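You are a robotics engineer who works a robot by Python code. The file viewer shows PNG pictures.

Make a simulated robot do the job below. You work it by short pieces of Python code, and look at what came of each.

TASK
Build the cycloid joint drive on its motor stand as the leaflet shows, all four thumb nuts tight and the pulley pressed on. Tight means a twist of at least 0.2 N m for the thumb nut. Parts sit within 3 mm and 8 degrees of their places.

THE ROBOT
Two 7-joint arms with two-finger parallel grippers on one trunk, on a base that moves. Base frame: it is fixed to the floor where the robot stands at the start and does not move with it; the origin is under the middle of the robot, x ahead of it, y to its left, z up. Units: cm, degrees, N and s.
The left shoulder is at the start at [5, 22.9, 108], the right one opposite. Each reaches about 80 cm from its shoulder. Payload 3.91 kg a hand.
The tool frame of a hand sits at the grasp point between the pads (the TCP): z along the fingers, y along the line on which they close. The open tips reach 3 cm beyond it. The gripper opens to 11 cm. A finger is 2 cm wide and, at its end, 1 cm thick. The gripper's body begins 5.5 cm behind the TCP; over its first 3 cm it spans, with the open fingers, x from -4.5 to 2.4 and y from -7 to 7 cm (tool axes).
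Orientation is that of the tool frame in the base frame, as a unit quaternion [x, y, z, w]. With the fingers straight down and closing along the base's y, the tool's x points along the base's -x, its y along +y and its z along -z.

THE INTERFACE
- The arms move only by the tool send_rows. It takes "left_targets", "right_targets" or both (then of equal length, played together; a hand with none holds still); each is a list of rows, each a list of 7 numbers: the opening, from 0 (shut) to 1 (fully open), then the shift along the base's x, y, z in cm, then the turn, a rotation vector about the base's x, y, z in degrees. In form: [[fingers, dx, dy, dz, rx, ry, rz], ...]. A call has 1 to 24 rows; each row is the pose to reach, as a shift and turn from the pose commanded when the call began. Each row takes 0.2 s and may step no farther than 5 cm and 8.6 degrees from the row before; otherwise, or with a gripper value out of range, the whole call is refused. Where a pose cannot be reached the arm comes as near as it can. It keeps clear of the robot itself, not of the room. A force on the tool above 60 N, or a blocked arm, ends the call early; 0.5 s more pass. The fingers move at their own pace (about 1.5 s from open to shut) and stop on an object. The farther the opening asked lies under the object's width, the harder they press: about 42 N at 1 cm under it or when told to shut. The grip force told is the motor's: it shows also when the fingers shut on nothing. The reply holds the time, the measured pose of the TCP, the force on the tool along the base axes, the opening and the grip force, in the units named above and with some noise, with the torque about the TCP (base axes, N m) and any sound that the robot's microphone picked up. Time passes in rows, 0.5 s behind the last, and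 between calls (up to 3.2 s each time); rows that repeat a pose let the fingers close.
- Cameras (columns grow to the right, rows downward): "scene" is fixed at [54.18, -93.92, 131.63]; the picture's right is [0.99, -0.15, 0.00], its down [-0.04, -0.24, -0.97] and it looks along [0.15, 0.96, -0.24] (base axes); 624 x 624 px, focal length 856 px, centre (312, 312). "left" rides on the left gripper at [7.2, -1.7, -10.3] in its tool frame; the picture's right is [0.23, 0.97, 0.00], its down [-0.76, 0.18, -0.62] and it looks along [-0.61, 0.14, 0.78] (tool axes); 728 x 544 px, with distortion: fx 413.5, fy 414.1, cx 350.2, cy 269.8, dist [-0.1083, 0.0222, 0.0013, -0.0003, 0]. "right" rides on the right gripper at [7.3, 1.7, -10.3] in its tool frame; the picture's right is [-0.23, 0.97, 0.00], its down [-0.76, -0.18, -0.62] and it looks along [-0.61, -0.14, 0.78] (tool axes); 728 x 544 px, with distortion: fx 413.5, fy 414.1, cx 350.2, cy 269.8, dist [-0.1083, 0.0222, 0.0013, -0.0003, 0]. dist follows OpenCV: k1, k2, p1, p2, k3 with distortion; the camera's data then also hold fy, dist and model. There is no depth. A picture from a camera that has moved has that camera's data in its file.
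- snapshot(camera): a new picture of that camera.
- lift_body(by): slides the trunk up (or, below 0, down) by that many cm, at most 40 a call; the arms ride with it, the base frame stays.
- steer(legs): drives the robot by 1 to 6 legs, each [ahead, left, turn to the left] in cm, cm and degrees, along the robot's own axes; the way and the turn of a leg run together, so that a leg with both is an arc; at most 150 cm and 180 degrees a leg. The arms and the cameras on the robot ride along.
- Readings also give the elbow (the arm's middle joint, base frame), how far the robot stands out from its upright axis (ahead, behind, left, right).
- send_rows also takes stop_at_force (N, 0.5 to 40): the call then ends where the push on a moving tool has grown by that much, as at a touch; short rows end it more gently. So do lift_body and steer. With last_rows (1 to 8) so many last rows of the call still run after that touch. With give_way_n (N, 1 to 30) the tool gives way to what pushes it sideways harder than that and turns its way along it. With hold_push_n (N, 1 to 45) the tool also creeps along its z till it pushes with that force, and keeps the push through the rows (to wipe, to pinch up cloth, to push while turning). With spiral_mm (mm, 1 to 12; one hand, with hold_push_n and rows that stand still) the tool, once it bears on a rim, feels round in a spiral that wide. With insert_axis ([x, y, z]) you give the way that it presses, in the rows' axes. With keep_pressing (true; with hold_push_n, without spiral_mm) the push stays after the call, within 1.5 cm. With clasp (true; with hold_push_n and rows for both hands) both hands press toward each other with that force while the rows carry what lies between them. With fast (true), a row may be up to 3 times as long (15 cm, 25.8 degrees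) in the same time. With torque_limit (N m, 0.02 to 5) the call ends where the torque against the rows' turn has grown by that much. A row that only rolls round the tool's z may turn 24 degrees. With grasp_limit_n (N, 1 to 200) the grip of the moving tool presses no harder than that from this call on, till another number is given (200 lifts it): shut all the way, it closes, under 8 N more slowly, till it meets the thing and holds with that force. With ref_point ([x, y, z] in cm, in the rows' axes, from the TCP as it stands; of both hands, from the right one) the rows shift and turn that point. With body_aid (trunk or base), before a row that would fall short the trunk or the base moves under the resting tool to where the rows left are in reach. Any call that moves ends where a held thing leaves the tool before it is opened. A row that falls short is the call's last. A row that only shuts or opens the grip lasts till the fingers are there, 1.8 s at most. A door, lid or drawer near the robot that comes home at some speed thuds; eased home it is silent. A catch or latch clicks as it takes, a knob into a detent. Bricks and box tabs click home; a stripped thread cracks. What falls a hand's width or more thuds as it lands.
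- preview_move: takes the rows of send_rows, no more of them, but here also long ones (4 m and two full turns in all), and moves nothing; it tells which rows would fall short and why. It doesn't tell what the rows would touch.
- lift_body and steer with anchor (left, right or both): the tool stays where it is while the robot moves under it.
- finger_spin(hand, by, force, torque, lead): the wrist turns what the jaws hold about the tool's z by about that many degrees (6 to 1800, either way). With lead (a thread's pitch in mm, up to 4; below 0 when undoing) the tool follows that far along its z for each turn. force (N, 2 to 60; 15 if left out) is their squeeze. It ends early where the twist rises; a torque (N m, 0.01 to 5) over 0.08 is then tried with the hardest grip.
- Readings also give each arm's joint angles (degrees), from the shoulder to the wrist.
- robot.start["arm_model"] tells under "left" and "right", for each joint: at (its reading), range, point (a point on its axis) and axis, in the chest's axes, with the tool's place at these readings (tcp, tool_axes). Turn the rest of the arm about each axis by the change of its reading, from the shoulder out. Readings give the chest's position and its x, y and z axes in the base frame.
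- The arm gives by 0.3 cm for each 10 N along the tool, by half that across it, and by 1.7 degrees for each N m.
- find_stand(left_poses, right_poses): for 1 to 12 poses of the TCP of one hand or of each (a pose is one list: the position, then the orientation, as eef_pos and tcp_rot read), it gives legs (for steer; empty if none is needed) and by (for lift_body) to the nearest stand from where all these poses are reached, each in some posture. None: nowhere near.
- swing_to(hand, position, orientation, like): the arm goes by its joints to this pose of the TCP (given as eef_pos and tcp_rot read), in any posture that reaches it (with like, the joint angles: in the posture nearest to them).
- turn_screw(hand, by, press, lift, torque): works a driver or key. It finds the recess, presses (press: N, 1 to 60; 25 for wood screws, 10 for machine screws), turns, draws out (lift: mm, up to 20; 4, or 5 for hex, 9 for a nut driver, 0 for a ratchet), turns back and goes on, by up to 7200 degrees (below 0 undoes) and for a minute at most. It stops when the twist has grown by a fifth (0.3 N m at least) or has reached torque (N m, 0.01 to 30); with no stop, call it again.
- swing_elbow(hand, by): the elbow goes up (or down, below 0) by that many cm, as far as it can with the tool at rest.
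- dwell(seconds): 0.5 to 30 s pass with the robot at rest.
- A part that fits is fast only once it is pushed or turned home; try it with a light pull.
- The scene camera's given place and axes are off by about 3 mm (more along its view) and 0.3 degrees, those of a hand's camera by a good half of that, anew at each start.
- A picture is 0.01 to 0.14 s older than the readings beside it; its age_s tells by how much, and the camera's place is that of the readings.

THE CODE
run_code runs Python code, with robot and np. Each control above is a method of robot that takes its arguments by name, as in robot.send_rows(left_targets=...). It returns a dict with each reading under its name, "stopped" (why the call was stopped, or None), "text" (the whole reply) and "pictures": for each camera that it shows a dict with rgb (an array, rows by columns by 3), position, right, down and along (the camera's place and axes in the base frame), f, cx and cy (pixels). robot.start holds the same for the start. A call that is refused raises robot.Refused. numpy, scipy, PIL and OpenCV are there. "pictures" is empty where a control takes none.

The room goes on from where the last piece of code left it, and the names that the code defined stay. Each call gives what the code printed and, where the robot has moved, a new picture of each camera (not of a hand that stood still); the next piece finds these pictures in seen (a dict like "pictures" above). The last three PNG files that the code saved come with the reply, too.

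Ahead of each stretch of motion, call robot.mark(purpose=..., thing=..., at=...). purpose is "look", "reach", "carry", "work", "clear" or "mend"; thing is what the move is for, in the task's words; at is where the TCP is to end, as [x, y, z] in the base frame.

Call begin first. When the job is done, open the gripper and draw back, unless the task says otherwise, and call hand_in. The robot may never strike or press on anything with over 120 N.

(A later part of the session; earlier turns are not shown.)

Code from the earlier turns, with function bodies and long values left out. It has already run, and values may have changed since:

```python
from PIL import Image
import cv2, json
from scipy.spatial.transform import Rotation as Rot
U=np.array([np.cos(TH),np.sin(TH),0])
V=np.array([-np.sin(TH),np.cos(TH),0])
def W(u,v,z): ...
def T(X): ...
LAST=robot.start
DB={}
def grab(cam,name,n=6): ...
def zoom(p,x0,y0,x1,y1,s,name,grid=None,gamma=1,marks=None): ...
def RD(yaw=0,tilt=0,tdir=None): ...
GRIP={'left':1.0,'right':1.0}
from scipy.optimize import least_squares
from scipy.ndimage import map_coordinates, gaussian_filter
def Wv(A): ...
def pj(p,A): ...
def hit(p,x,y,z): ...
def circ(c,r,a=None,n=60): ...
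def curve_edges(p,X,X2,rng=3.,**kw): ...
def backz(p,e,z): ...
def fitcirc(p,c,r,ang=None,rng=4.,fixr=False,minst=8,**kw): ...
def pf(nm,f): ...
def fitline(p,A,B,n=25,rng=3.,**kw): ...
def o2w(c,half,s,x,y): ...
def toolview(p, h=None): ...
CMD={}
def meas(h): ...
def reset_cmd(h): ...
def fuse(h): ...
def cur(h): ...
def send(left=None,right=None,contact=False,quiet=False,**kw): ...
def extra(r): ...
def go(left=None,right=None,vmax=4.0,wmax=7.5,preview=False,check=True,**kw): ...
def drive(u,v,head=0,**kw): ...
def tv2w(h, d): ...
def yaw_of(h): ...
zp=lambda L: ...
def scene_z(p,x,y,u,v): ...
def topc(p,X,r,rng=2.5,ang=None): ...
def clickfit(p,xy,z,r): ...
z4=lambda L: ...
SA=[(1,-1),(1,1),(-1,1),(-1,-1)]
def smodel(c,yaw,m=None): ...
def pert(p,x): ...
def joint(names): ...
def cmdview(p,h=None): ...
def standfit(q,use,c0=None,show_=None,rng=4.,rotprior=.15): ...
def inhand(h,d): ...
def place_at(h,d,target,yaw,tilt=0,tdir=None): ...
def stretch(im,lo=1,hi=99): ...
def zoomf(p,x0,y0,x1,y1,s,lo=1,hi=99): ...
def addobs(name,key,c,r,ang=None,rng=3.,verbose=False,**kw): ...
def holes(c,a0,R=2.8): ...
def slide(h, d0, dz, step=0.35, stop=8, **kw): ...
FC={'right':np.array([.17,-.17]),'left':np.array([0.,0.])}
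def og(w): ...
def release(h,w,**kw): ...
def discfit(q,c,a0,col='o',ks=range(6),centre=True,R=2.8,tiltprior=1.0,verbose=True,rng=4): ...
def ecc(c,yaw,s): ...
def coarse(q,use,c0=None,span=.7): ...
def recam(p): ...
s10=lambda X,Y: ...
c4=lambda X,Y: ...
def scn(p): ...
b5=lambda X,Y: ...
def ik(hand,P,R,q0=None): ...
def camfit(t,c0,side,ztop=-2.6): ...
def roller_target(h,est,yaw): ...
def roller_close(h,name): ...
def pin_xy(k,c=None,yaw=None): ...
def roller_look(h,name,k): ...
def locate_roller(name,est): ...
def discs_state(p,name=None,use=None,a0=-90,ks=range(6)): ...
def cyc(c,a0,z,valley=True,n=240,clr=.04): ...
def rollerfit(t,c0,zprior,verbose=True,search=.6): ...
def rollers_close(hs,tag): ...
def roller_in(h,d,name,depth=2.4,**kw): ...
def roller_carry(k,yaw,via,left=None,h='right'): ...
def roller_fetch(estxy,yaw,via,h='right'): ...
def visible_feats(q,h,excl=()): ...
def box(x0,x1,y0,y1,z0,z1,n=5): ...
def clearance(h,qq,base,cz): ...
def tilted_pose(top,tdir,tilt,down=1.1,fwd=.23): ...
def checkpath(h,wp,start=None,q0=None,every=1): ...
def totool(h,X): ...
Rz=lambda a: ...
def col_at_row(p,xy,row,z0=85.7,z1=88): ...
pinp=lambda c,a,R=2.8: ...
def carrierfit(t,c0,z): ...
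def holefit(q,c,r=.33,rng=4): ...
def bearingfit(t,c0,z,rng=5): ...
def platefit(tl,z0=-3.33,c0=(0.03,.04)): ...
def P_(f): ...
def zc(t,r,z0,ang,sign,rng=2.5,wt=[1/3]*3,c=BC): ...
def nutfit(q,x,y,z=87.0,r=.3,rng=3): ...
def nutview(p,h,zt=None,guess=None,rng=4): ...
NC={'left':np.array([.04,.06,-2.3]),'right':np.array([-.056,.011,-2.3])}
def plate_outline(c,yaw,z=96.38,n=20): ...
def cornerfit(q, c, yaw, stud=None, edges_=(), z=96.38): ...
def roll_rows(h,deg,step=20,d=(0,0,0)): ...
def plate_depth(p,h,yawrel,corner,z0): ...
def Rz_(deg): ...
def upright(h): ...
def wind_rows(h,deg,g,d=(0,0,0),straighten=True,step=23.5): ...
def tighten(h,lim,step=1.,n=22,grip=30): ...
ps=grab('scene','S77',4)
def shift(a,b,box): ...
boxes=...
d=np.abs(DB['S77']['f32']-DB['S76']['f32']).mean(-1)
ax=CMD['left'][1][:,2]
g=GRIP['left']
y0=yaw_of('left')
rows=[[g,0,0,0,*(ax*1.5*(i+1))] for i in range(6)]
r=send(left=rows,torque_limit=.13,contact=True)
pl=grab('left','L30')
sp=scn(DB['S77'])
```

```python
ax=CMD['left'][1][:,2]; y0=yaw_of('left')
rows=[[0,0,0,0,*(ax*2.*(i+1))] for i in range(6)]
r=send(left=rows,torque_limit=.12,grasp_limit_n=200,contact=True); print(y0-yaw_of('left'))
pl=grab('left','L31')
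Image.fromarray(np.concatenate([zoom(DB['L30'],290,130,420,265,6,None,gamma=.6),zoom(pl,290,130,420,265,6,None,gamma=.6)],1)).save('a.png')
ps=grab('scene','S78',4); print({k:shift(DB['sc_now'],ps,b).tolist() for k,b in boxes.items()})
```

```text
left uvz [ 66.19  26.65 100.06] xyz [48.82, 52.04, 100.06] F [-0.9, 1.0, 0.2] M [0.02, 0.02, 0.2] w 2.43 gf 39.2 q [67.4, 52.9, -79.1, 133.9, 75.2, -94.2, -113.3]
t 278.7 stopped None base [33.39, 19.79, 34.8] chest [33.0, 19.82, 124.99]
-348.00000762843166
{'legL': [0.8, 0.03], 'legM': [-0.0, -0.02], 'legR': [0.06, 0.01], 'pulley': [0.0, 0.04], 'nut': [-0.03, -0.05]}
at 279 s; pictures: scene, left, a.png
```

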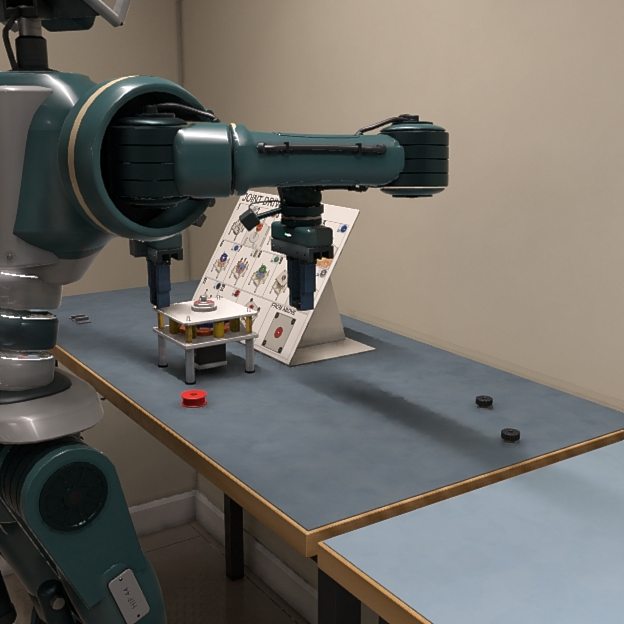

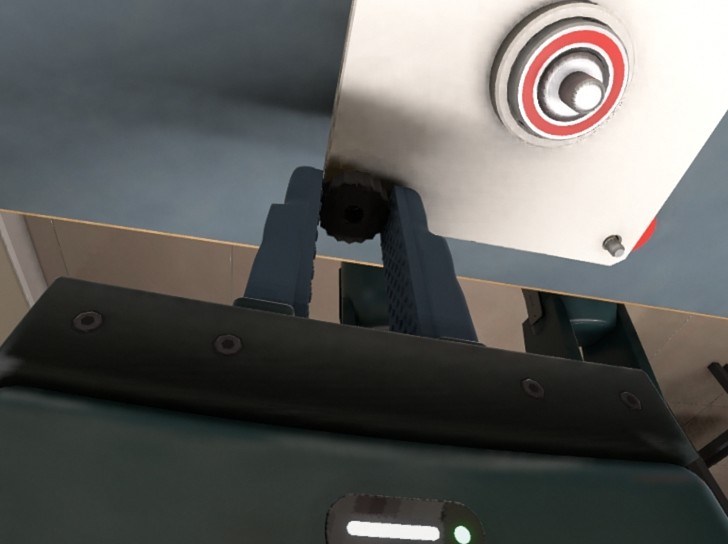

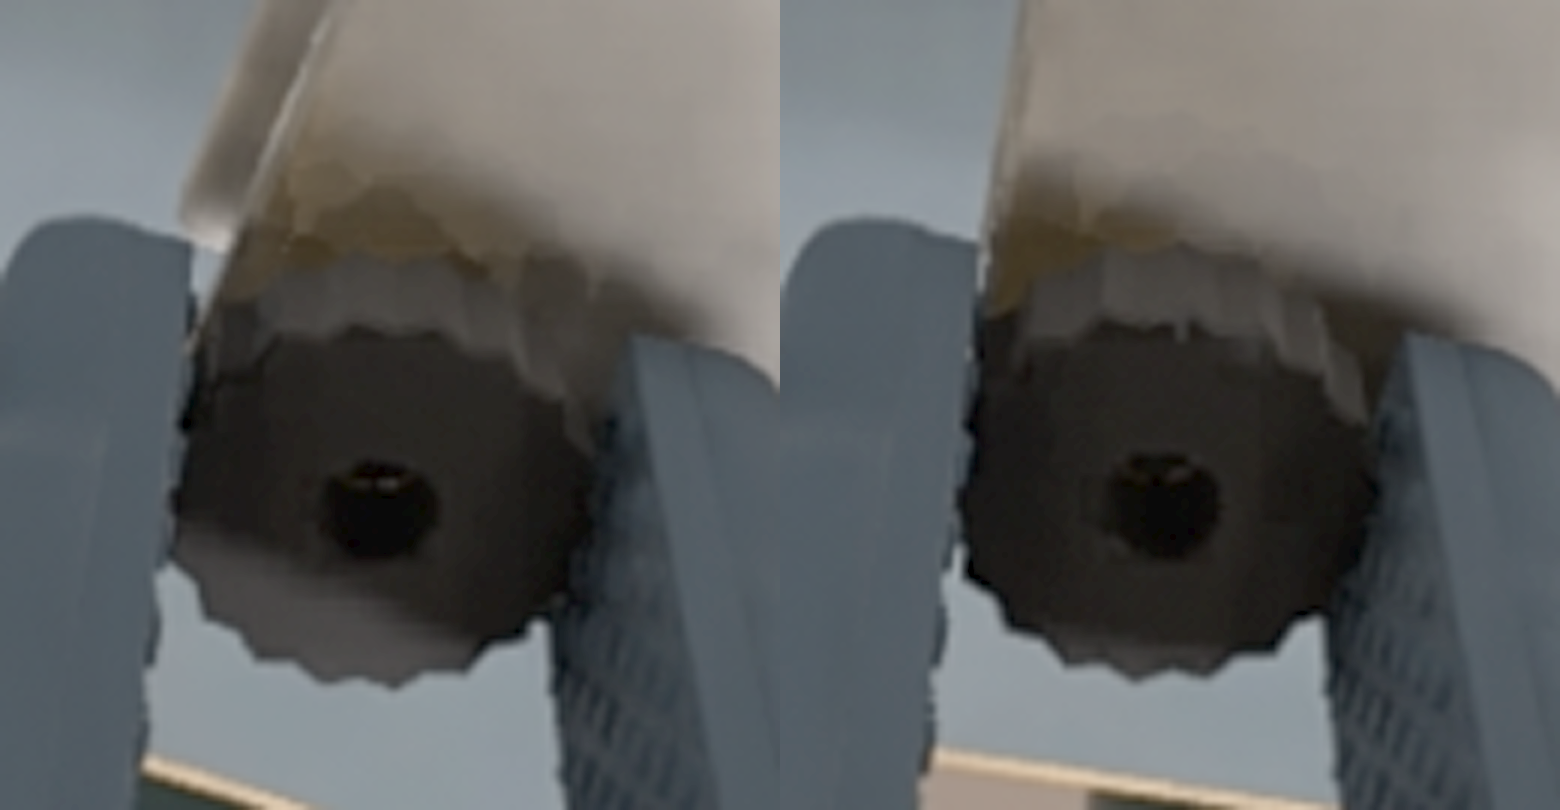

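```python
def teeth(p,c0=(.04,.06),z=-2.3,a0=-42,a1=42,N=18,sign=-1,verbose=False):
    t=toolview(p); ang=np.arange(a0,a1+.1,1.); c=np.array([*c0,z])
    e,s,n=curve_edges(t,circ(c,1.21,ang),circ(c,1.21,ang+.5),4,wt=[1/3]*3,sign=sign)
    X=backz(t,e,z); ok=s>2
    def res(x,ph):
        d=X[ok,:2]-x[:2]; th=np.degrees(np.arctan2(d[:,1],d[:,0])); rr=np.hypot(*d.T)
        w=np.abs(((th-x[2])/(360/N)+.5)%1-.5)*2
        return np.r_[rr-(1.245-x[3]*np.minimum(w*1.3,1)),(x[1]-c0[1])*.6]
    best=min((least_squares(res,[c0[0],c0[1],ph,.07],args=(ph,),loss='cauchy',f_scale=.02,bounds=([-1,-1,-40,.04],[1,1,60,.12])) for ph in np.arange(0,360/N,2.5)),key=lambda s:s.cost)
    return best.x,best.cost
def yawq(p):
    x=-Rot.from_quat(p['quat']).as_matrix()[:,0]; return np.degrees(np.arctan2(x@V,x@U))
for N in (16,18,20):
  print('N',N)
  for n in ('L23','L24','L25','L26','L28','L29','L30','L31'):
    x,cst=teeth(DB[n],N=N); print(n,x.round(2),round(cst,4),'yaw',round(yawq(DB[n]),1),'abs',round((yawq(DB[n])+x[2])%(360/N),1))
```

```text
N 16
L23 [ 0.07  0.05 22.78  0.08] 0.0076 yaw -89.9 abs 0.4
L24 [ 0.08  0.05 -0.42  0.08] 0.008 yaw -89.9 abs 22.2
L25 [ 0.08  0.05 21.97  0.07] 0.0084 yaw 130.3 abs 17.3
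L26 [ 0.04  0.04 14.62  0.08] 0.0069 yaw 139.3 abs 19.0
L28 [ 0.09  0.05 -8.87  0.09] 0.0069 yaw -140.1 abs 8.5
L29 [ 0.09  0.06 14.21  0.08] 0.0062 yaw -161.4 abs 10.3
L30 [ 0.14  0.05 -1.58  0.08] 0.0079 yaw -170.5 abs 8.0
L31 [0.09 0.06 8.02 0.09] 0.0074 yaw 177.5 abs 5.5
N 18
L23 [ 0.06  0.05 20.21  0.07] 0.0027 yaw -89.9 abs 10.3
L24 [ 0.08  0.05 -0.53  0.07] 0.0025 yaw -89.9 abs 9.6
L25 [ 0.07  0.05 -0.6   0.07] 0.002 yaw 130.3 abs 9.7
L26 [ 0.04  0.05 13.11  0.07] 0.0023 yaw 139.3 abs 12.5
L28 [ 0.08  0.06 -8.19  0.07] 0.0041 yaw -140.1 abs 11.7
L29 [ 0.08  0.06 12.8   0.07] 0.0032 yaw -161.4 abs 11.4
L30 [ 0.13  0.06 18.62  0.07] 0.0036 yaw -170.5 abs 8.2
L31 [0.08 0.06 7.13 0.08] 0.0021 yaw 177.5 abs 4.6
N 20
L23 [0.03 0.05 0.39 0.04] 0.0109 yaw -89.9 abs 0.5
L24 [ 0.05  0.06 -0.43  0.05] 0.0111 yaw -89.9 abs 17.7
L25 [ 0.05  0.05 -0.31  0.05] 0.0105 yaw 130.3 abs 4.0
L26 [ 0.02  0.06 11.65  0.05] 0.0103 yaw 139.3 abs 7.0
L28 [ 0.06  0.07 10.45  0.04] 0.0118 yaw -140.1 abs 14.3
L29 [ 0.06  0.08 -6.76  0.04] 0.0111 yaw -161.4 abs 11.9
L30 [ 0.11  0.07 -1.66  0.04] 0.0127 yaw -170.5 abs 7.9
L31 [0.06 0.05 6.83 0.05] 0.0108 yaw 177.5 abs 4.3
at 279 s; pictures: none, as the robot has not moved
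```

```python
pr=grab('right','R76'); q=cmdview(pr); t,f=nutview(pr,'right',zt=-2.3); print(P_(f))
fs=topc(q,hit(q,660,50,97.14),.197,rng=2); print('s0',P_(fs))
CR=np.array([71.8,21.0]); MR=smodel([*CR,0],.4); print(MR['s0'])
s0=(MR['s0']+fs['c'])/2 if np.abs(MR['s0']-fs['c']).max()<.4 else MR['s0']
PL=T(CMD['left'][0]); RL=CMD['left'][1]; gr=GRIP['right']
Pn,Rn=place_at('right',NC['right'],[s0[0],s0[1],97.14+1.4+.55],78)
lw=[(W(PL[0],PL[1],102.0),RL,og(4.2)),(W(65.3,30,103.5),RL,og(4.5)),(W(61,46,104),RD(-150),og(5))]
rw=[(W(78.6,9.5,102.8),RD(42),gr),(Pn+W(0,-.4,.5),Rn,gr),(Pn,Rn,gr)]
go(left=lw,right=rw,preview=True)
robot.mark(purpose='clear',thing='thumb nut',at=[float(x) for x in CMD['left'][0]])
release('left',4.2)
robot.mark(purpose='carry',thing='thumb nut',at=[float(x) for x in Pn+[0,0,-.9]])
r=go(left=lw,right=rw,vmax=3,wmax=8)
pr=grab('right','R77'); q=cmdview(pr)
t,f=nutview(pr,'right',zt=-2.3,rng=4); print(P_(f),T(CMD['right'][0]),inhand('right',NC['right']))
zoom(pr,0,60,578,380,2.2,'a.png',marks=np.r_[pj(q,plate_outline(CR,.4)),pj(q,[MR['s%d'%i] for i in range(4)]),pj(q,circ([*CR,97.6],1.55,n=24))])
```

```text
{'c': array([-0.05 ,  0.011, -2.3  ]), 'r': np.float64(0.375), 'mad': 0.0058, 'n': 30}
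s0 {'c': array([77.37 , 15.454, 97.14 ]), 'r': np.float64(0.19), 'mad': 0.0036, 'n': 22}
[77.42888902 15.44916147 97.14      ]
12 rows; every row is in reach
t 279.2 stopped None base [33.39, 19.79, 34.8] chest [33.01, 19.81, 124.99]
left uvz [ 60.95  46.02 104.02] xyz [35.91, 67.41, 104.02] F [-0.3, 0.3, 0.2] M [-0.02, 0.0, -0.02] w 5.02 gf 0.1 q [65.3, 95.0, -70.6, 131.7, 88.1, -84.5, -122.8]
right uvz [ 77.4   15.54 101.27] xyz [63.66, 46.68, 101.27] F [0.1, 0.4, 0.5] M [-0.02, 0.03, -0.02] w 2.31 gf 41.9 q [87.5, 7.7, -95.5, 92.8, -92.9, 84.0, -162.6]
t 282.2 stopped None base [33.39, 19.79, 34.8] chest [33.0, 19.81, 124.99]
{'c': array([-0.056,  0.008, -2.3  ]), 'r': np.float64(0.368), 'mad': 0.0056, 'n': 32} [ 77.4144166   15.51387244 101.35499612] [77.39381925 15.46678307 99.05486235]
at 282 s; pictures: scene, right, left, a.png
```

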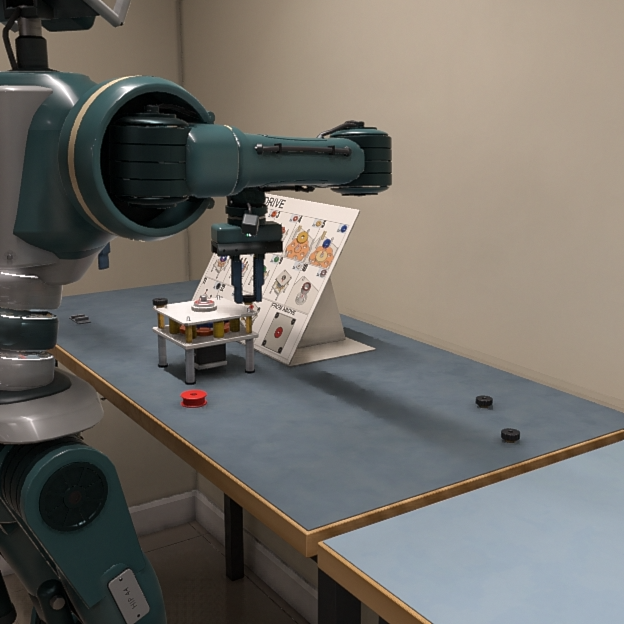

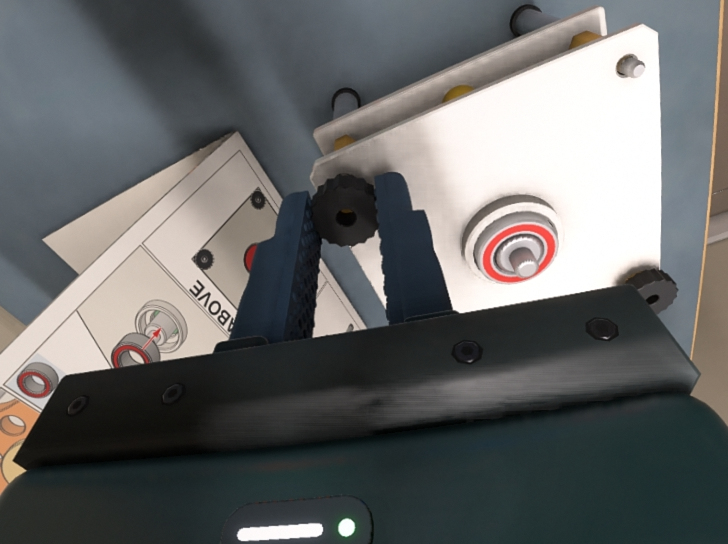

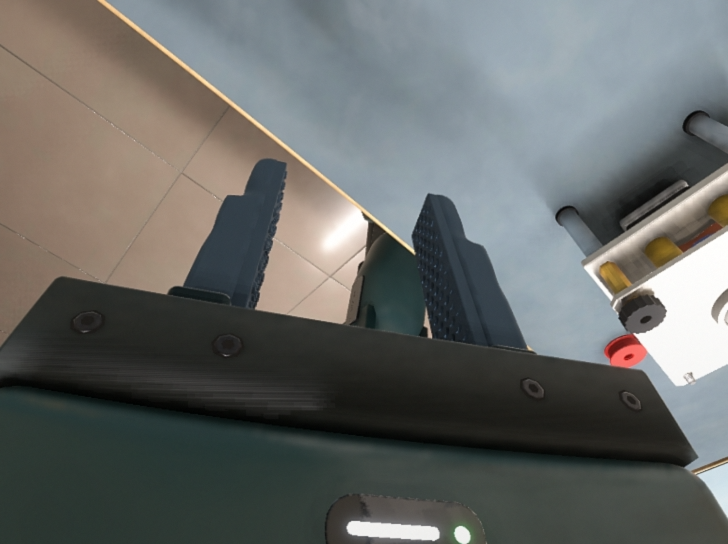

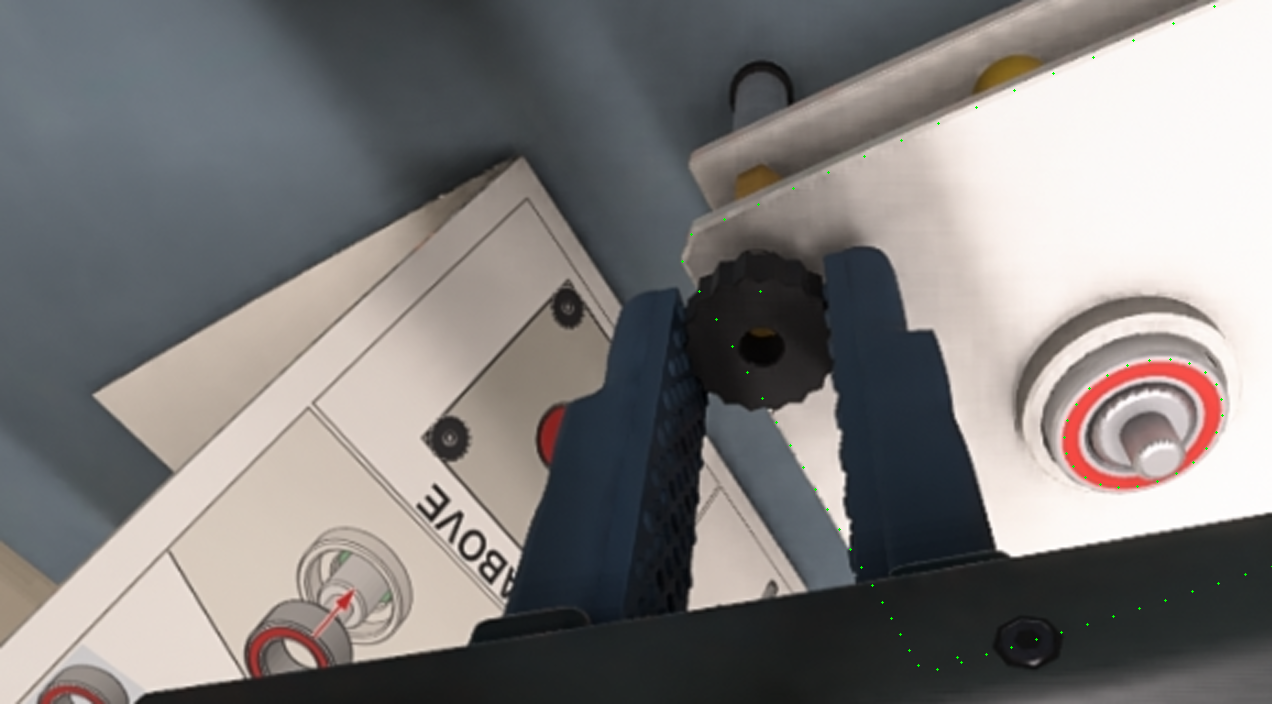

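```python
def lidfit(q,c0,studs=(),eds=(),ring=None,yaw0=.4,viz=None):
    x=np.array([c0[0],c0[1],0,yaw0]); 
    def tf(x,a,z):
        cs,sn=np.cos(np.radians(x[3])),np.sin(np.radians(x[3])); a=np.atleast_2d(a)
        return np.c_[x[0]+a[:,0]*cs-a[:,1]*sn,x[1]+a[:,0]*sn+a[:,1]*cs,np.full(len(a),z+x[2])]
    for it in range(2):
        ob=[]; pts=[]
        for k in studs:
            a=np.array(SA[k])*5.595; f=topc(q,tf(x,a,97.14)[0],.195,rng=2.5 if it==0 else 1.2); ob.append(('pt',a,97.14,pj(q,f['c']))); pts.append(f['e'])
        if ring is not None:
            f=fitcirc(q,tf(x,[0,0],97.59)[0],1.552,ang=ring,rng=4 if it==0 else 1.5,wt=[1,-.5,-.5],sign=1); ob.append(('ring',None,97.59,f['e'])); pts.append(f['e'])
        for A,B in eds:
            f=fitline(q,tf(x,A,96.38)[0],tf(x,B,96.38)[0],n=12,rng=3.5 if it==0 else 1.5); ob.append(('line',(np.array(A,float),np.array(B,float)),96.38,f['e'])); pts.append(f['e'])
        def res(x,parts=False):
            o=[]
            for kind,a,z,e in ob:
                X=backz(q,e,z+x[2])
                if kind=='pt': o.append((X[0,:2]-tf(x,a,z)[0,:2])/.02)
                elif kind=='ring': o.append((np.hypot(X[:,0]-x[0],X[:,1]-x[1])-1.552)/.02/np.sqrt(len(X)/3))
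                else:
                    A,B=tf(x,a[0],z)[0,:2],tf(x,a[1],z)[0,:2]; d=(B-A)/np.linalg.norm(B-A); o.append(((X[:,:2]-A)@np.array([-d[1],d[0]]))/.03/np.sqrt(len(X)/1.5))
            if parts: return [round(float(np.linalg.norm(v)),1) for v in o]
            return np.r_[np.concatenate(o),x[2]/.2,(x[3]-yaw0)/.5]
        x=least_squares(res,x,loss='soft_l1').x
    print('lid',x.round(3),res(x,True))
    if viz: zoom(q,0,0,728,400,1.7,viz,marks=np.concatenate(pts))
    return dict(x=x,s={k:tf(x,np.array(SA[k])*5.595,97.14)[0] for k in range(4)},c=tf(x,[0,0],97.59)[0])
print(SA)
lf=lidfit(q,CR,studs=[3],eds=[((6.8,-2.2),(6.8,.5)),((-6.8,-5.5),(-6.8,2.5))],ring=np.r_[0:50:5,130:360:5],viz='a.png')
off=lf['s'][0]-inhand('right',NC['right']); print(off)
```

```text
[(1, -1), (1, 1), (-1, 1), (-1, -1)]
lid [7.1839e+01 2.1018e+01 1.3000e-02 3.8900e-01] [4.4, 1.1, 0.9, 1.7]
[ 0.07801723 -0.00538512 -1.90184957]
at 282 s; pictures: a.png
```

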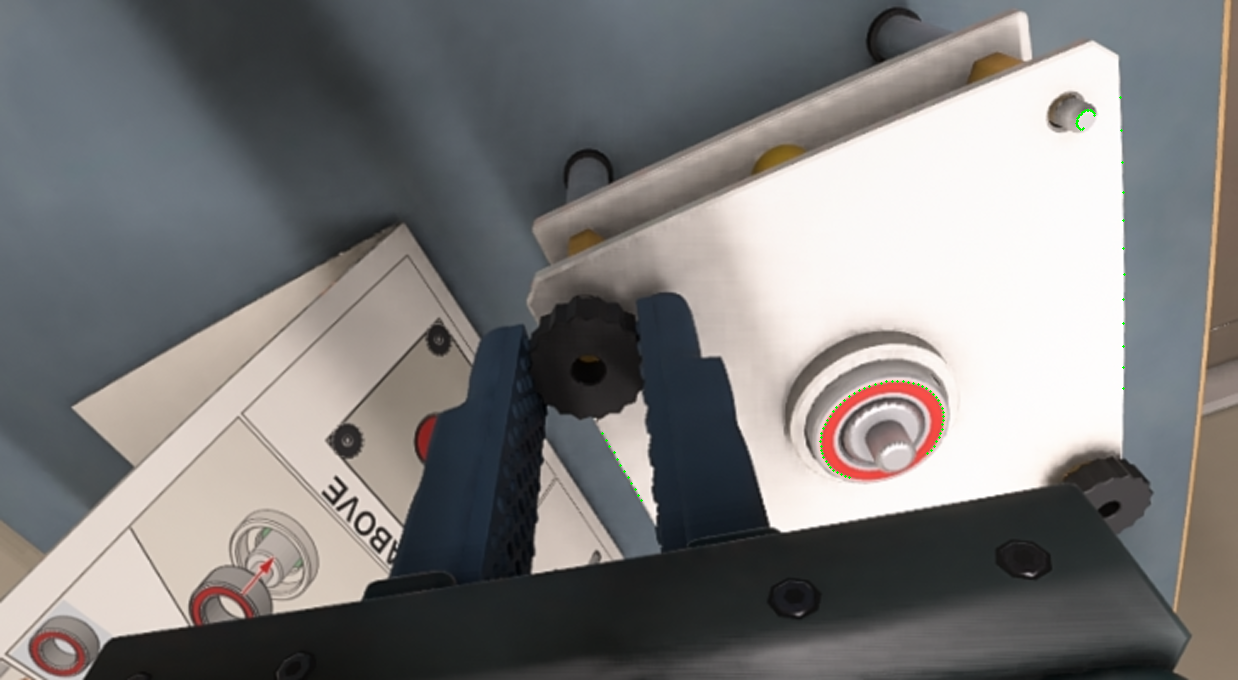

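```python
def j7(h): return LAST[h+'_joint angles'][6]
def room(h): return 166-j7(h) if h=='right' else j7(h)+166
def start_nut(h,off,drop=1.2):
    z0=T(CMD[h][0])[2]
    r=slide(h,[off[0],off[1],0],drop,step=.25,stop=5,give_way_n=2); print('drop',round(z0-T(r[h+'_eef_pos'])[2],2))
    if not r['stopped']: return r
    robot.mark(purpose='work',thing='thumb nut',at=[float(x) for x in CMD[h][0][:2]]+[100.1])
    a=j7(h); g=GRIP[h]
    r=send(**{h:[[g,0,0,0,0,0,0]]+wind_rows(h,-room(h),g,straighten=False,step=21)},hold_push_n=5,torque_limit=.15,contact=True)
    print('turned',round(abs(j7(h)-a)),'drop',round(z0-T(r[h+'_eef_pos'])[2],2)); return r
r=start_nut('right',[.07,0])
pr=grab('right','R78'); q=cmdview(pr)
t,f=nutview(pr,'right',zt=-2.3,rng=4); print(P_(f),yaw_of('right'),CMD['right'][1][:,2])
ps=grab('scene','S79',4); c=zoom(ps,228,270,268,330,15.75,None)
a=zoom(pr,280,130,410,265,7,None,gamma=.8)
Image.fromarray(np.concatenate([a,c],1)).save('a.png')
```

```text
right uvz [ 77.38  15.45 100.53] xyz [63.68, 46.59, 100.53] F [-0.2, 1.1, 0.5] M [-0.02, 0.0, 0.01] w 2.31 gf 41.8 q [86.7, 7.7, -96.2, 92.4, -93.7, 83.3, -162.7]
t 284.1 stopped stopped in row 6 (right hand): the force on the tool changed by as much as was asked; the commanded pose now lies on the row's line, as far along as the tool got base [33.39, 19.8, 34.8] chest [33.0, 19.81, 124.99]
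drop 0.82
right uvz [ 77.4   15.48 100.32] xyz [63.69, 46.63, 100.32] F [-2.6, -1.7, 2.8] M [-0.24, 0.06, 0.0] w 2.31 gf 42.0 q [75.3, 7.5, -83.6, 92.2, -104.4, 94.9, 164.1]
t 288.0 stopped None base [33.39, 19.79, 34.8] chest [32.97, 19.79, 124.99]
turned 327 drop 1.03
{'c': array([-0.044,  0.012, -2.3  ]), 'r': np.float64(0.369), 'mad': 0.0059, 'n': 33} 109.04901598294393 [ 0. -0. -1.]
at 288 s; pictures: scene, right, a.png
```

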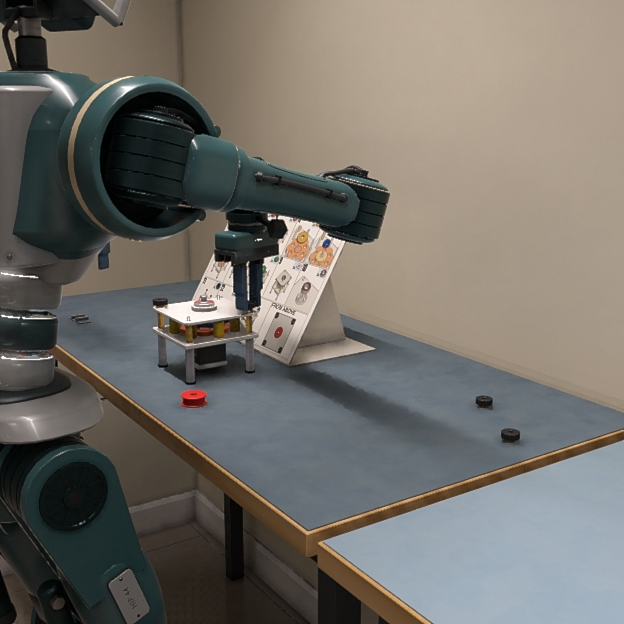

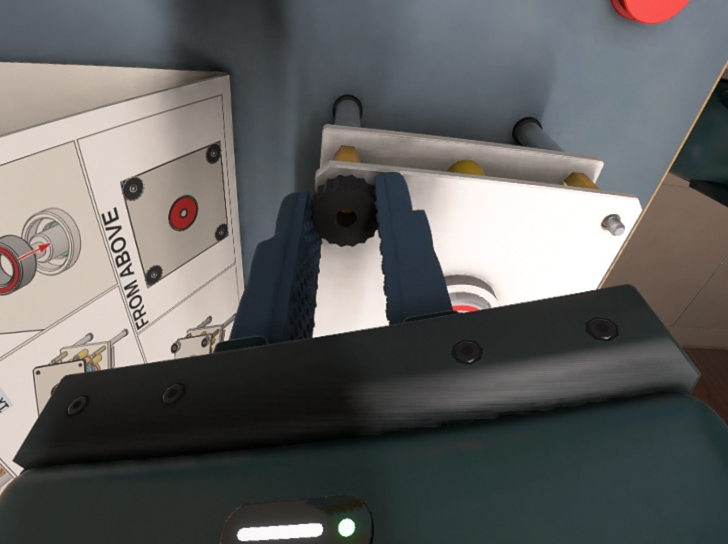

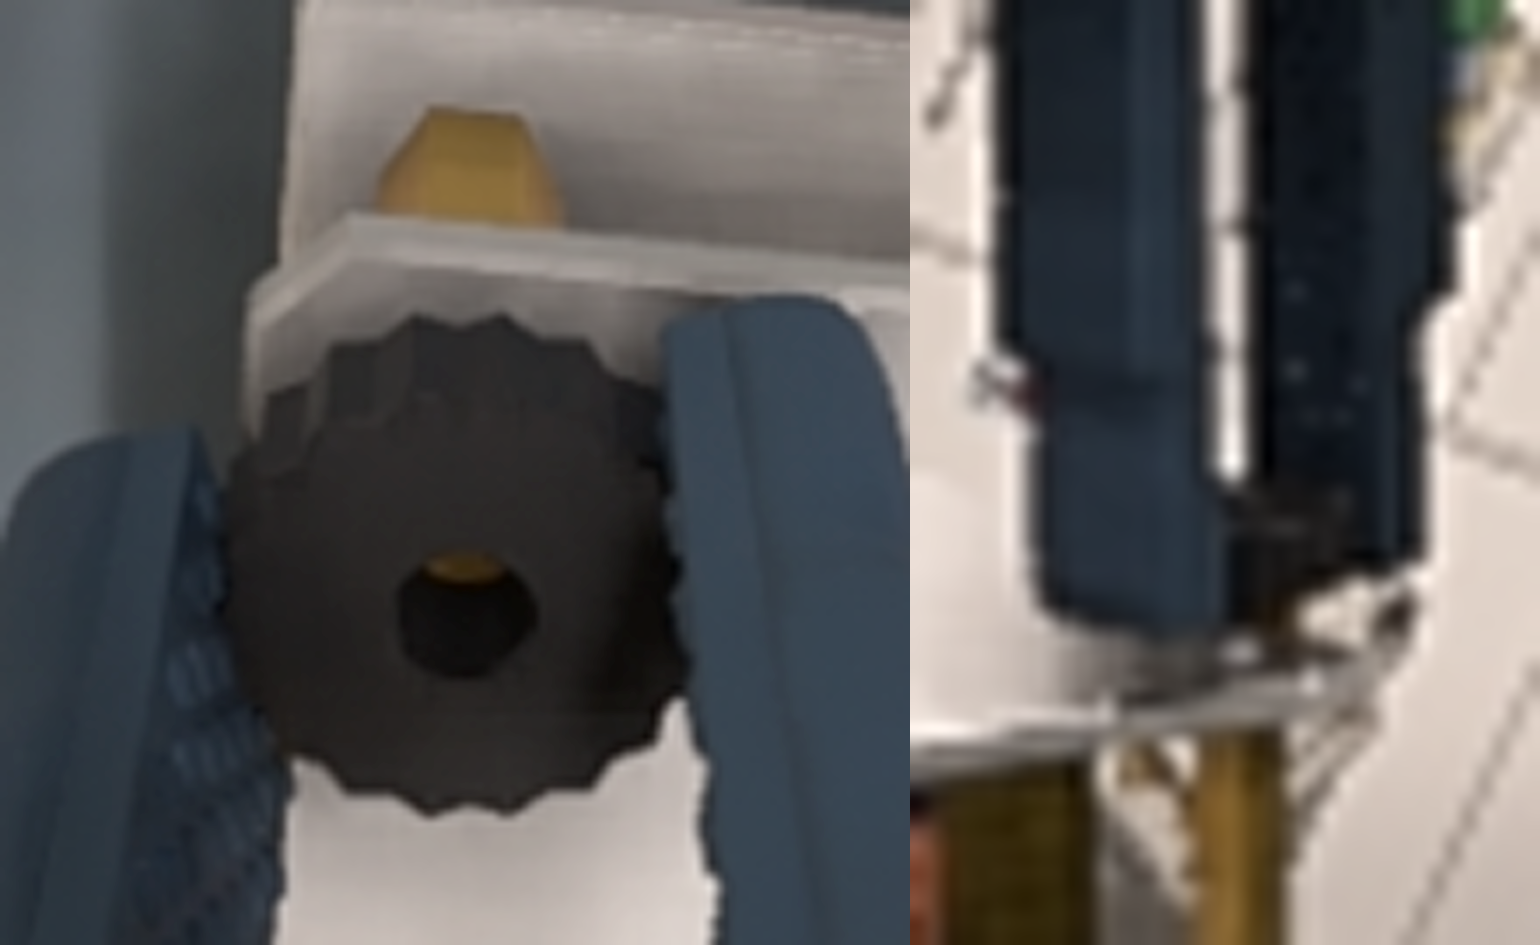

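```python
def nut_in_view(h,name,zt=-2.3):
    p=grab(h,name,3); t=toolview(p)
    f=fitcirc(t,[*FC[h][:2],zt],.365,ang=np.arange(0,360,10),rng=5,wt=[1/3]*3,sign=-1,minst=1.2)
    return f
NS=[0]
def stroke(h,back=None,lim=150,step=21,grip=14):
    sg=1 if h=='right' else -1
    back=(sg*j7(h)+lim) if back is None else back
    r=send(**{h:wind_rows(h,back,og(3.5),straighten=True)},quiet=True)
    if r['stopped']: return r
    NS[0]+=1; f=nut_in_view(h,'N%d'%NS[0]); o=f['c'][:2]-FC[h][:2]; print(' nut',f['c'],f['r'],f['mad'],'j7',j7(h),'z',T(r[h+'_eef_pos'])[2],'elbow',T(r[h+'_elbow']).round(0))
    if np.abs(o).max()>.3 or not .3<f['r']<.42: raise RuntimeError('nut off centre')
    d=tv2w(h,[o[0]*.6,o[1]*.8,0]) if np.abs(o).max()>.05 else np.zeros(3)
    a=j7(h); fw=lim+8-sg*a; g=og(1.2); ax=CMD[h][1][:,2]; n=int(np.ceil(fw/step))
    r=send(**{h:[[g,*d,0,0,0]]},grasp_limit_n=grip,contact=True,quiet=True)
    rows=[[g,0,0,0,*(ax*fw*(i+1)/n)] for i in range(n)]
    r=send(**{h:rows},hold_push_n=2,torque_limit=.08,contact=True); print(' turned',round(abs(j7(h)-a)))
    return r
tot=327
for i in range(3):
    r=stroke('right')
    if r['stopped']: break
pr=grab('right','R79')
ps=grab('scene','S80',4); c=zoom(ps,228,270,268,330,15.75,None)
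a=zoom(pr,280,130,410,265,7,None,gamma=.8)
Image.fromarray(np.concatenate([a,c],1)).save('a.png'); print({k:shift(DB['sc_now'],ps,b).tolist() for k,b in boxes.items()})
```

```text
t 291.6 stopped None base [33.39, 19.79, 34.8] chest [33.01, 19.81, 124.99]
 nut [-0.024  0.007 -2.3  ] 0.367 0.0102 j7 -148.4 z 100.17 elbow [ 78. -15. 123.]
t 293.0 stopped None base [33.38, 19.79, 34.8] chest [32.98, 19.82, 124.99]
right uvz [ 77.3   15.46 100.17] xyz [63.61, 46.57, 100.17] F [-1.9, -1.7, 0.0] M [-0.05, 0.15, -0.01] w 2.39 gf 11.4 q [75.6, 7.5, -84.3, 92.1, -104.1, 94.2, 156.8]
t 296.6 stopped None base [33.39, 19.79, 34.8] chest [32.98, 19.79, 124.99]
 turned 305
t 300.1 stopped None base [33.39, 19.79, 34.8] chest [33.0, 19.82, 124.99]
 nut [ 5.9e-02  1.0e-03 -2.3e+00] 0.368 0.0046 j7 -148.5 z 100.03 elbow [ 78. -14. 123.]
t 301.2 stopped None base [33.39, 19.79, 34.8] chest [33.0, 19.81, 124.99]
right uvz [77.52 15.42 99.82] xyz [63.82, 46.63, 99.82] F [-0.6, -4.5, 1.6] M [-0.15, 0.06, 0.0] w 2.36 gf 12.4 q [75.1, 7.4, -84.0, 91.8, -104.4, 94.6, 155.9]
t 304.7 stopped None base [33.39, 19.79, 34.8] chest [33.17, 19.71, 124.86]
 turned 304
t 308.4 stopped None base [33.39, 19.79, 34.8] chest [33.18, 19.76, 124.86]
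 nut [-0.014  0.012 -2.3  ] 0.366 0.0103 j7 -147.8 z 99.78 elbow [ 78. -14. 123.]
t 309.6 stopped None base [33.38, 19.79, 34.8] chest [33.04, 19.88, 124.97]
right uvz [77.53 15.57 99.84] xyz [63.77, 46.77, 99.84] F [-2.2, -3.7, 1.0] M [-0.12, -0.08, 0.05] w 2.37 gf 12.7 q [74.7, 7.6, -83.8, 92.2, -105.3, 94.6, 156.3]
t 313.6 stopped None base [33.39, 19.79, 34.8] chest [33.03, 19.83, 124.97]
 turned 304
{'legL': [0.26, -0.03], 'legM': [0.05, -0.1], 'legR': [0.14, -0.09], 'pulley': [0.01, 0.01], 'nut': [-0.0, -0.0]}
at 314 s; pictures: scene, right, a.png
```

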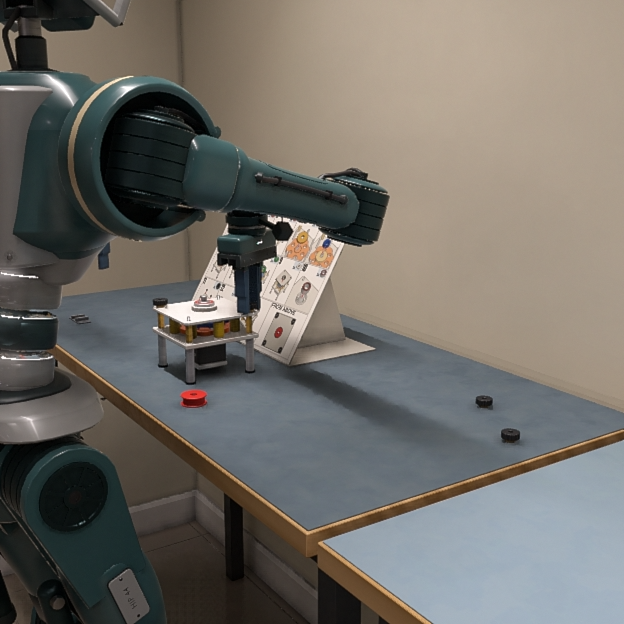

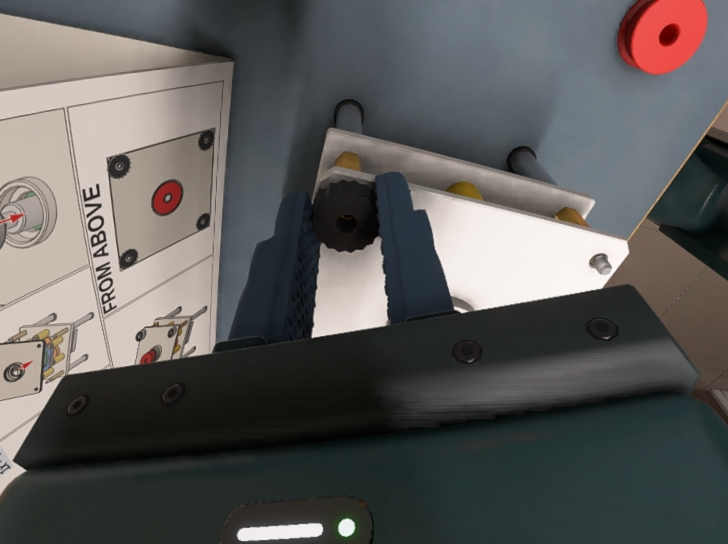

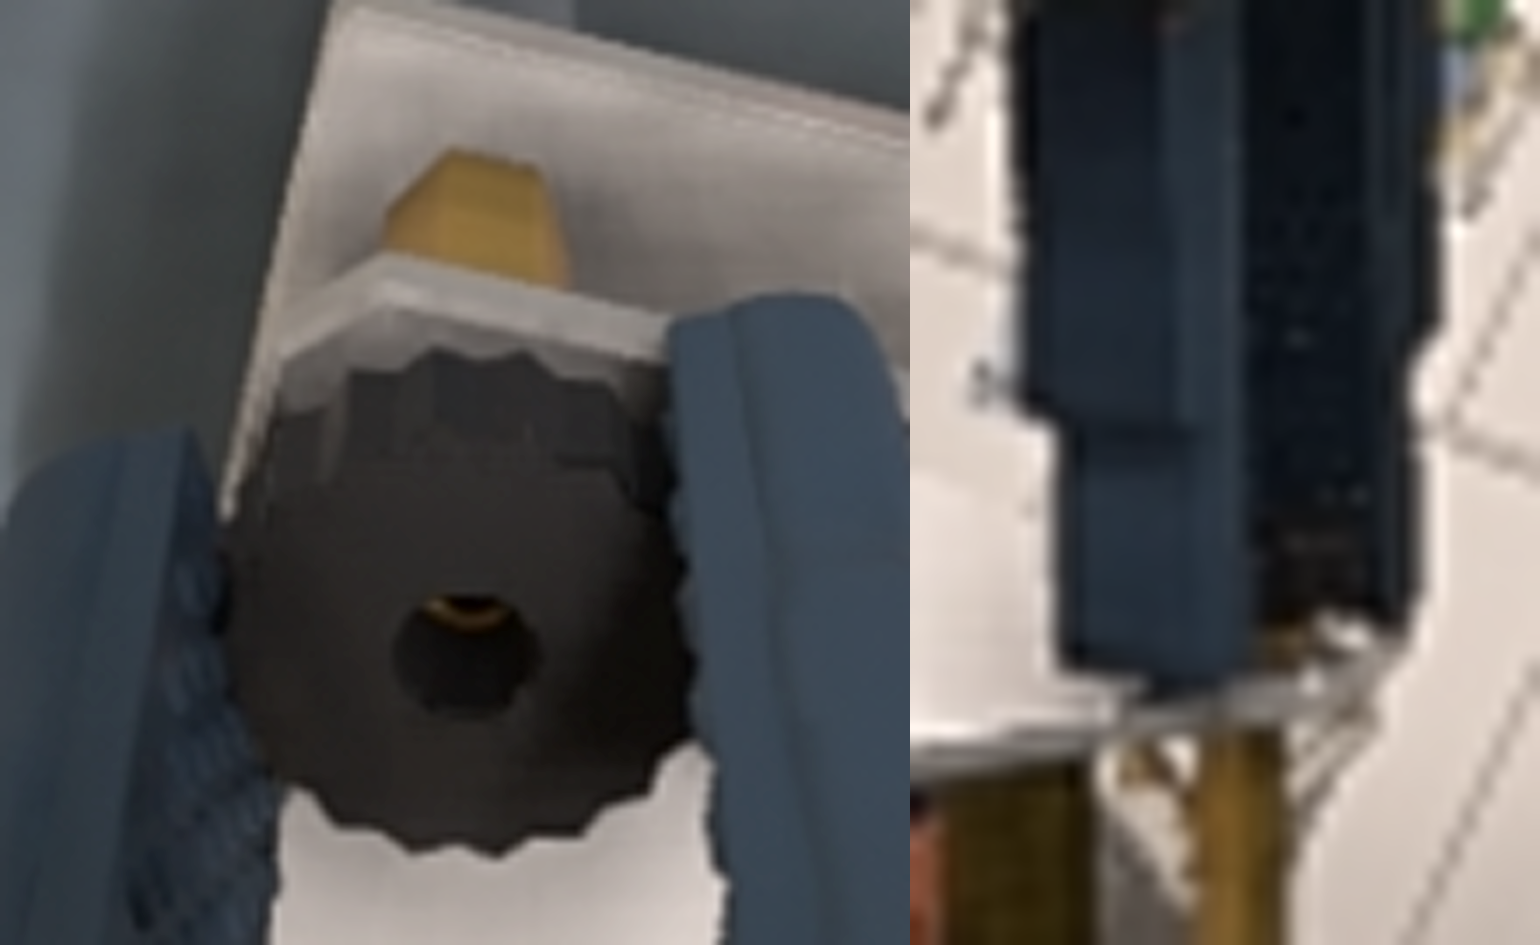

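```python
def stroke(h,back=None,lim=150,step=21,grip=14,dz=0.06):
    sg=1 if h=='right' else -1
    back=(sg*j7(h)+lim) if back is None else back
    rows=wind_rows(h,back,og(3.5),straighten=True,d=(0,0,dz))
    r=send(**{h:[[og(3.5),0,0,0,0,0,0]]+rows},quiet=True)
    if r['stopped']: return r
    NS[0]+=1; f=nut_in_view(h,'N%d'%NS[0]); o=f['c'][:2]-FC[h][:2]; print(' nut',f['c'],f['r'],f['mad'],'j7',j7(h),'z',T(r[h+'_eef_pos'])[2],'elbow',T(r[h+'_elbow']).round(0))
    if np.abs(o).max()>.3 or not .3<f['r']<.42: raise RuntimeError('nut off centre')
    d=tv2w(h,[o[0]*.4,o[1]*.8,0]) if np.abs(o).max()>.06 else np.zeros(3)
    a=j7(h); fw=lim+8-sg*a; g=og(1.2); ax=CMD[h][1][:,2]; n=int(np.ceil(fw/step))
    r=send(**{h:[[g,*d,0,0,0]]},grasp_limit_n=grip,contact=True,quiet=True)
    rows=[[g,0,0,0,*(ax*fw*(i+1)/n)] for i in range(n)]
    r=send(**{h:rows},hold_push_n=1,torque_limit=.08,contact=True); print(' turned',round(abs(j7(h)-a)))
    return r
r=stroke('right',step=16,dz=.2)
pr=grab('right','R80')
ps=grab('scene','S81',4); c=zoom(ps,228,270,268,330,15.75,None)
a=zoom(pr,280,130,410,265,7,None,gamma=.8)
Image.fromarray(np.concatenate([a,c],1)).save('a.png'); print({k:shift(DB['sc_now'],ps,b).tolist() for k,b in boxes.items()})
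```

```text
t 317.9 stopped None base [33.39, 19.79, 34.8] chest [33.07, 19.87, 124.97]
 nut [-0.039  0.072 -2.3  ] 0.363 0.0096 j7 -148.6 z 99.95 elbow [ 78. -14. 123.]
t 319.1 stopped None base [33.39, 19.79, 34.8] chest [33.07, 19.87, 124.97]
right uvz [ 77.43  15.45 100.02] xyz [63.73, 46.62, 100.02] F [-0.3, -2.4, 0.4] M [-0.08, -0.01, -0.04] w 2.39 gf 11.1 q [81.8, 7.6, -91.5, 91.6, -97.9, 88.2, 10.6]
t 322.0 stopped stopped in row 12 (right hand): the torque grew by the amount asked; the commanded pose is now the measured one base [33.39, 19.8, 34.8] chest [33.07, 19.84, 124.97]
 turned 159
{'legL': [0.26, -0.12], 'legM': [0.05, -0.05], 'legR': [0.0, -0.0], 'pulley': [0.0, 0.0], 'nut': [0.0, 0.01]}
at 322 s; pictures: scene, right, a.png
```

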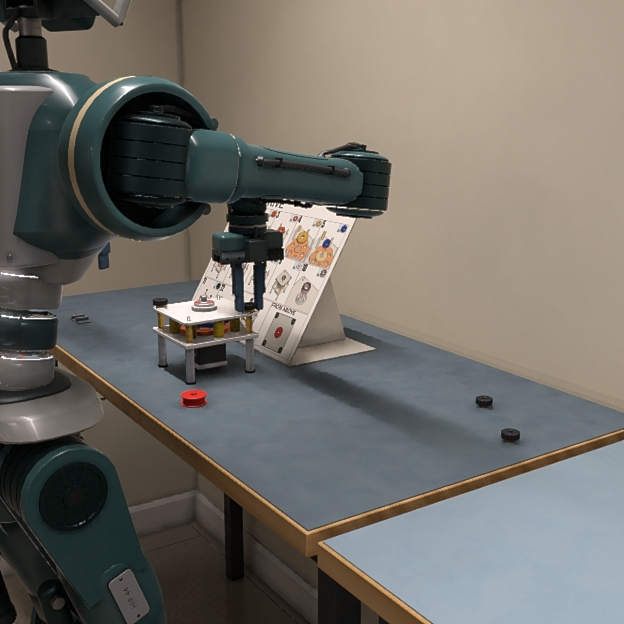

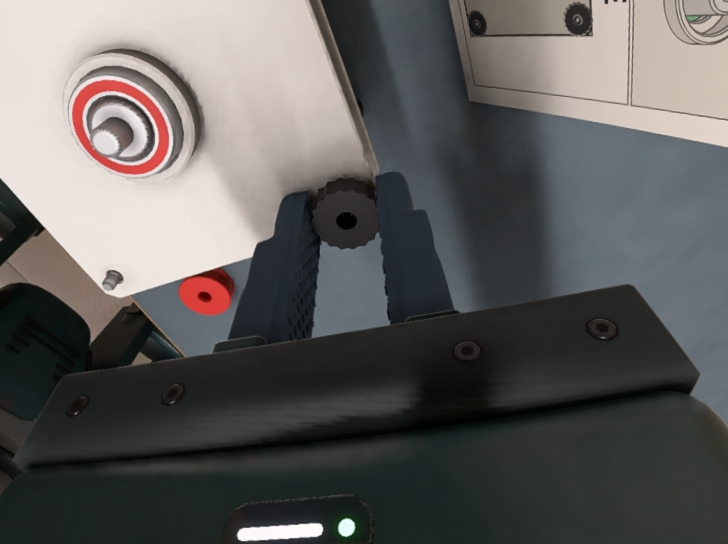

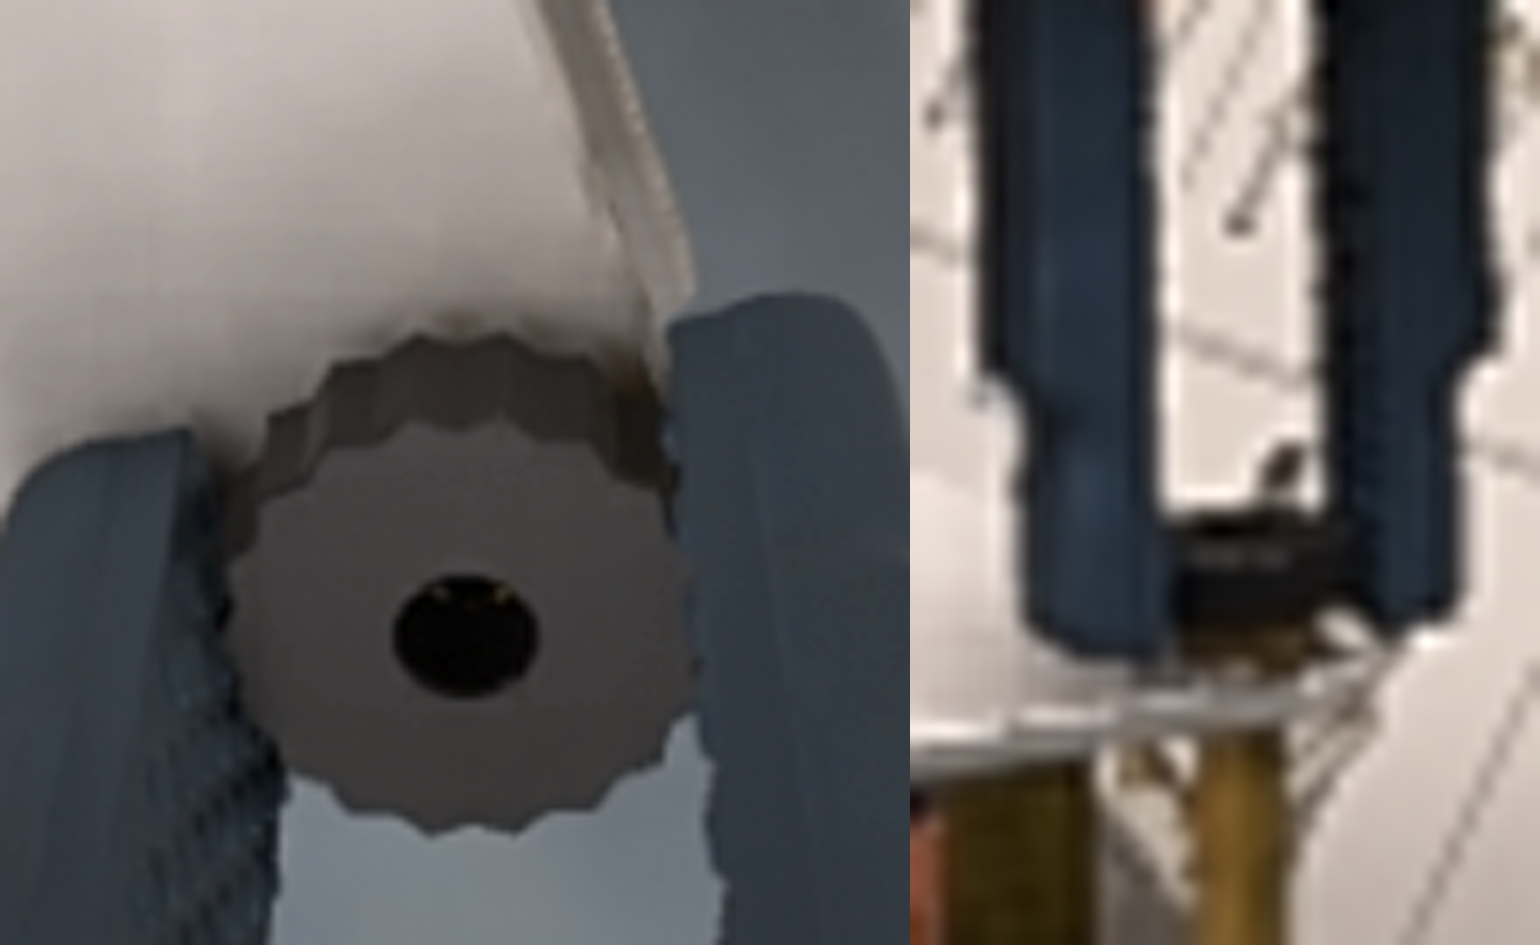

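```python
def finish(h,name,deg=28,step=2.,lim=.42):
    p0=grab(h,name+'a',4); a0=teeth(p0,c0=FC[h][:2])[0]
    ax=CMD[h][1][:,2]; n=int(round(deg/step)); j0=j7(h)
    rows=[[0,0,0,0,0,0,0]]+[[0,0,0,0,*(ax*step*(i+1))] for i in range(n)]
    r=send(**{h:rows},torque_limit=lim,grasp_limit_n=200,contact=True)
    p1=grab(h,name+'b',4); a1=teeth(p1,c0=FC[h][:2])[0]
    dy=(yawq(p0)-yawq(p1)+180)%360-180
    print('hand turned',round(dy,1),'slip (mod 20)',round((a1[2]-a0[2]+3)%20-3,1),'Mz',r[h+'_moment'][2])
    Image.fromarray(np.concatenate([zoom(p0,285,130,415,265,6,None,gamma=.6),zoom(p1,285,130,415,265,6,None,gamma=.6)],1)).save('a.png')
    return r
r=finish('right','F2')
ps=grab('scene','S82',4); print({k:shift(DB['sc_now'],ps,b).tolist() for k,b in boxes.items()})
```

```text
right uvz [ 77.42  15.45 100.01] xyz [63.72, 46.61, 100.01] F [0.9, -1.1, 0.3] M [0.07, 0.31, 0.34] w 2.29 gf 39.8 q [80.8, 7.8, -90.4, 91.8, -98.8, 89.0, 37.4]
t 326.9 stopped None base [33.39, 19.79, 34.8] chest [33.08, 19.87, 124.97]
hand turned 26.8 slip (mod 20) 0.4 Mz 0.34
{'legL': [0.25, -0.01], 'legM': [0.05, -0.06], 'legR': [0.06, -0.08], 'pulley': [0.0, 0.01], 'nut': [-0.0, -0.0]}
at 327 s; pictures: scene, right, a.png
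```

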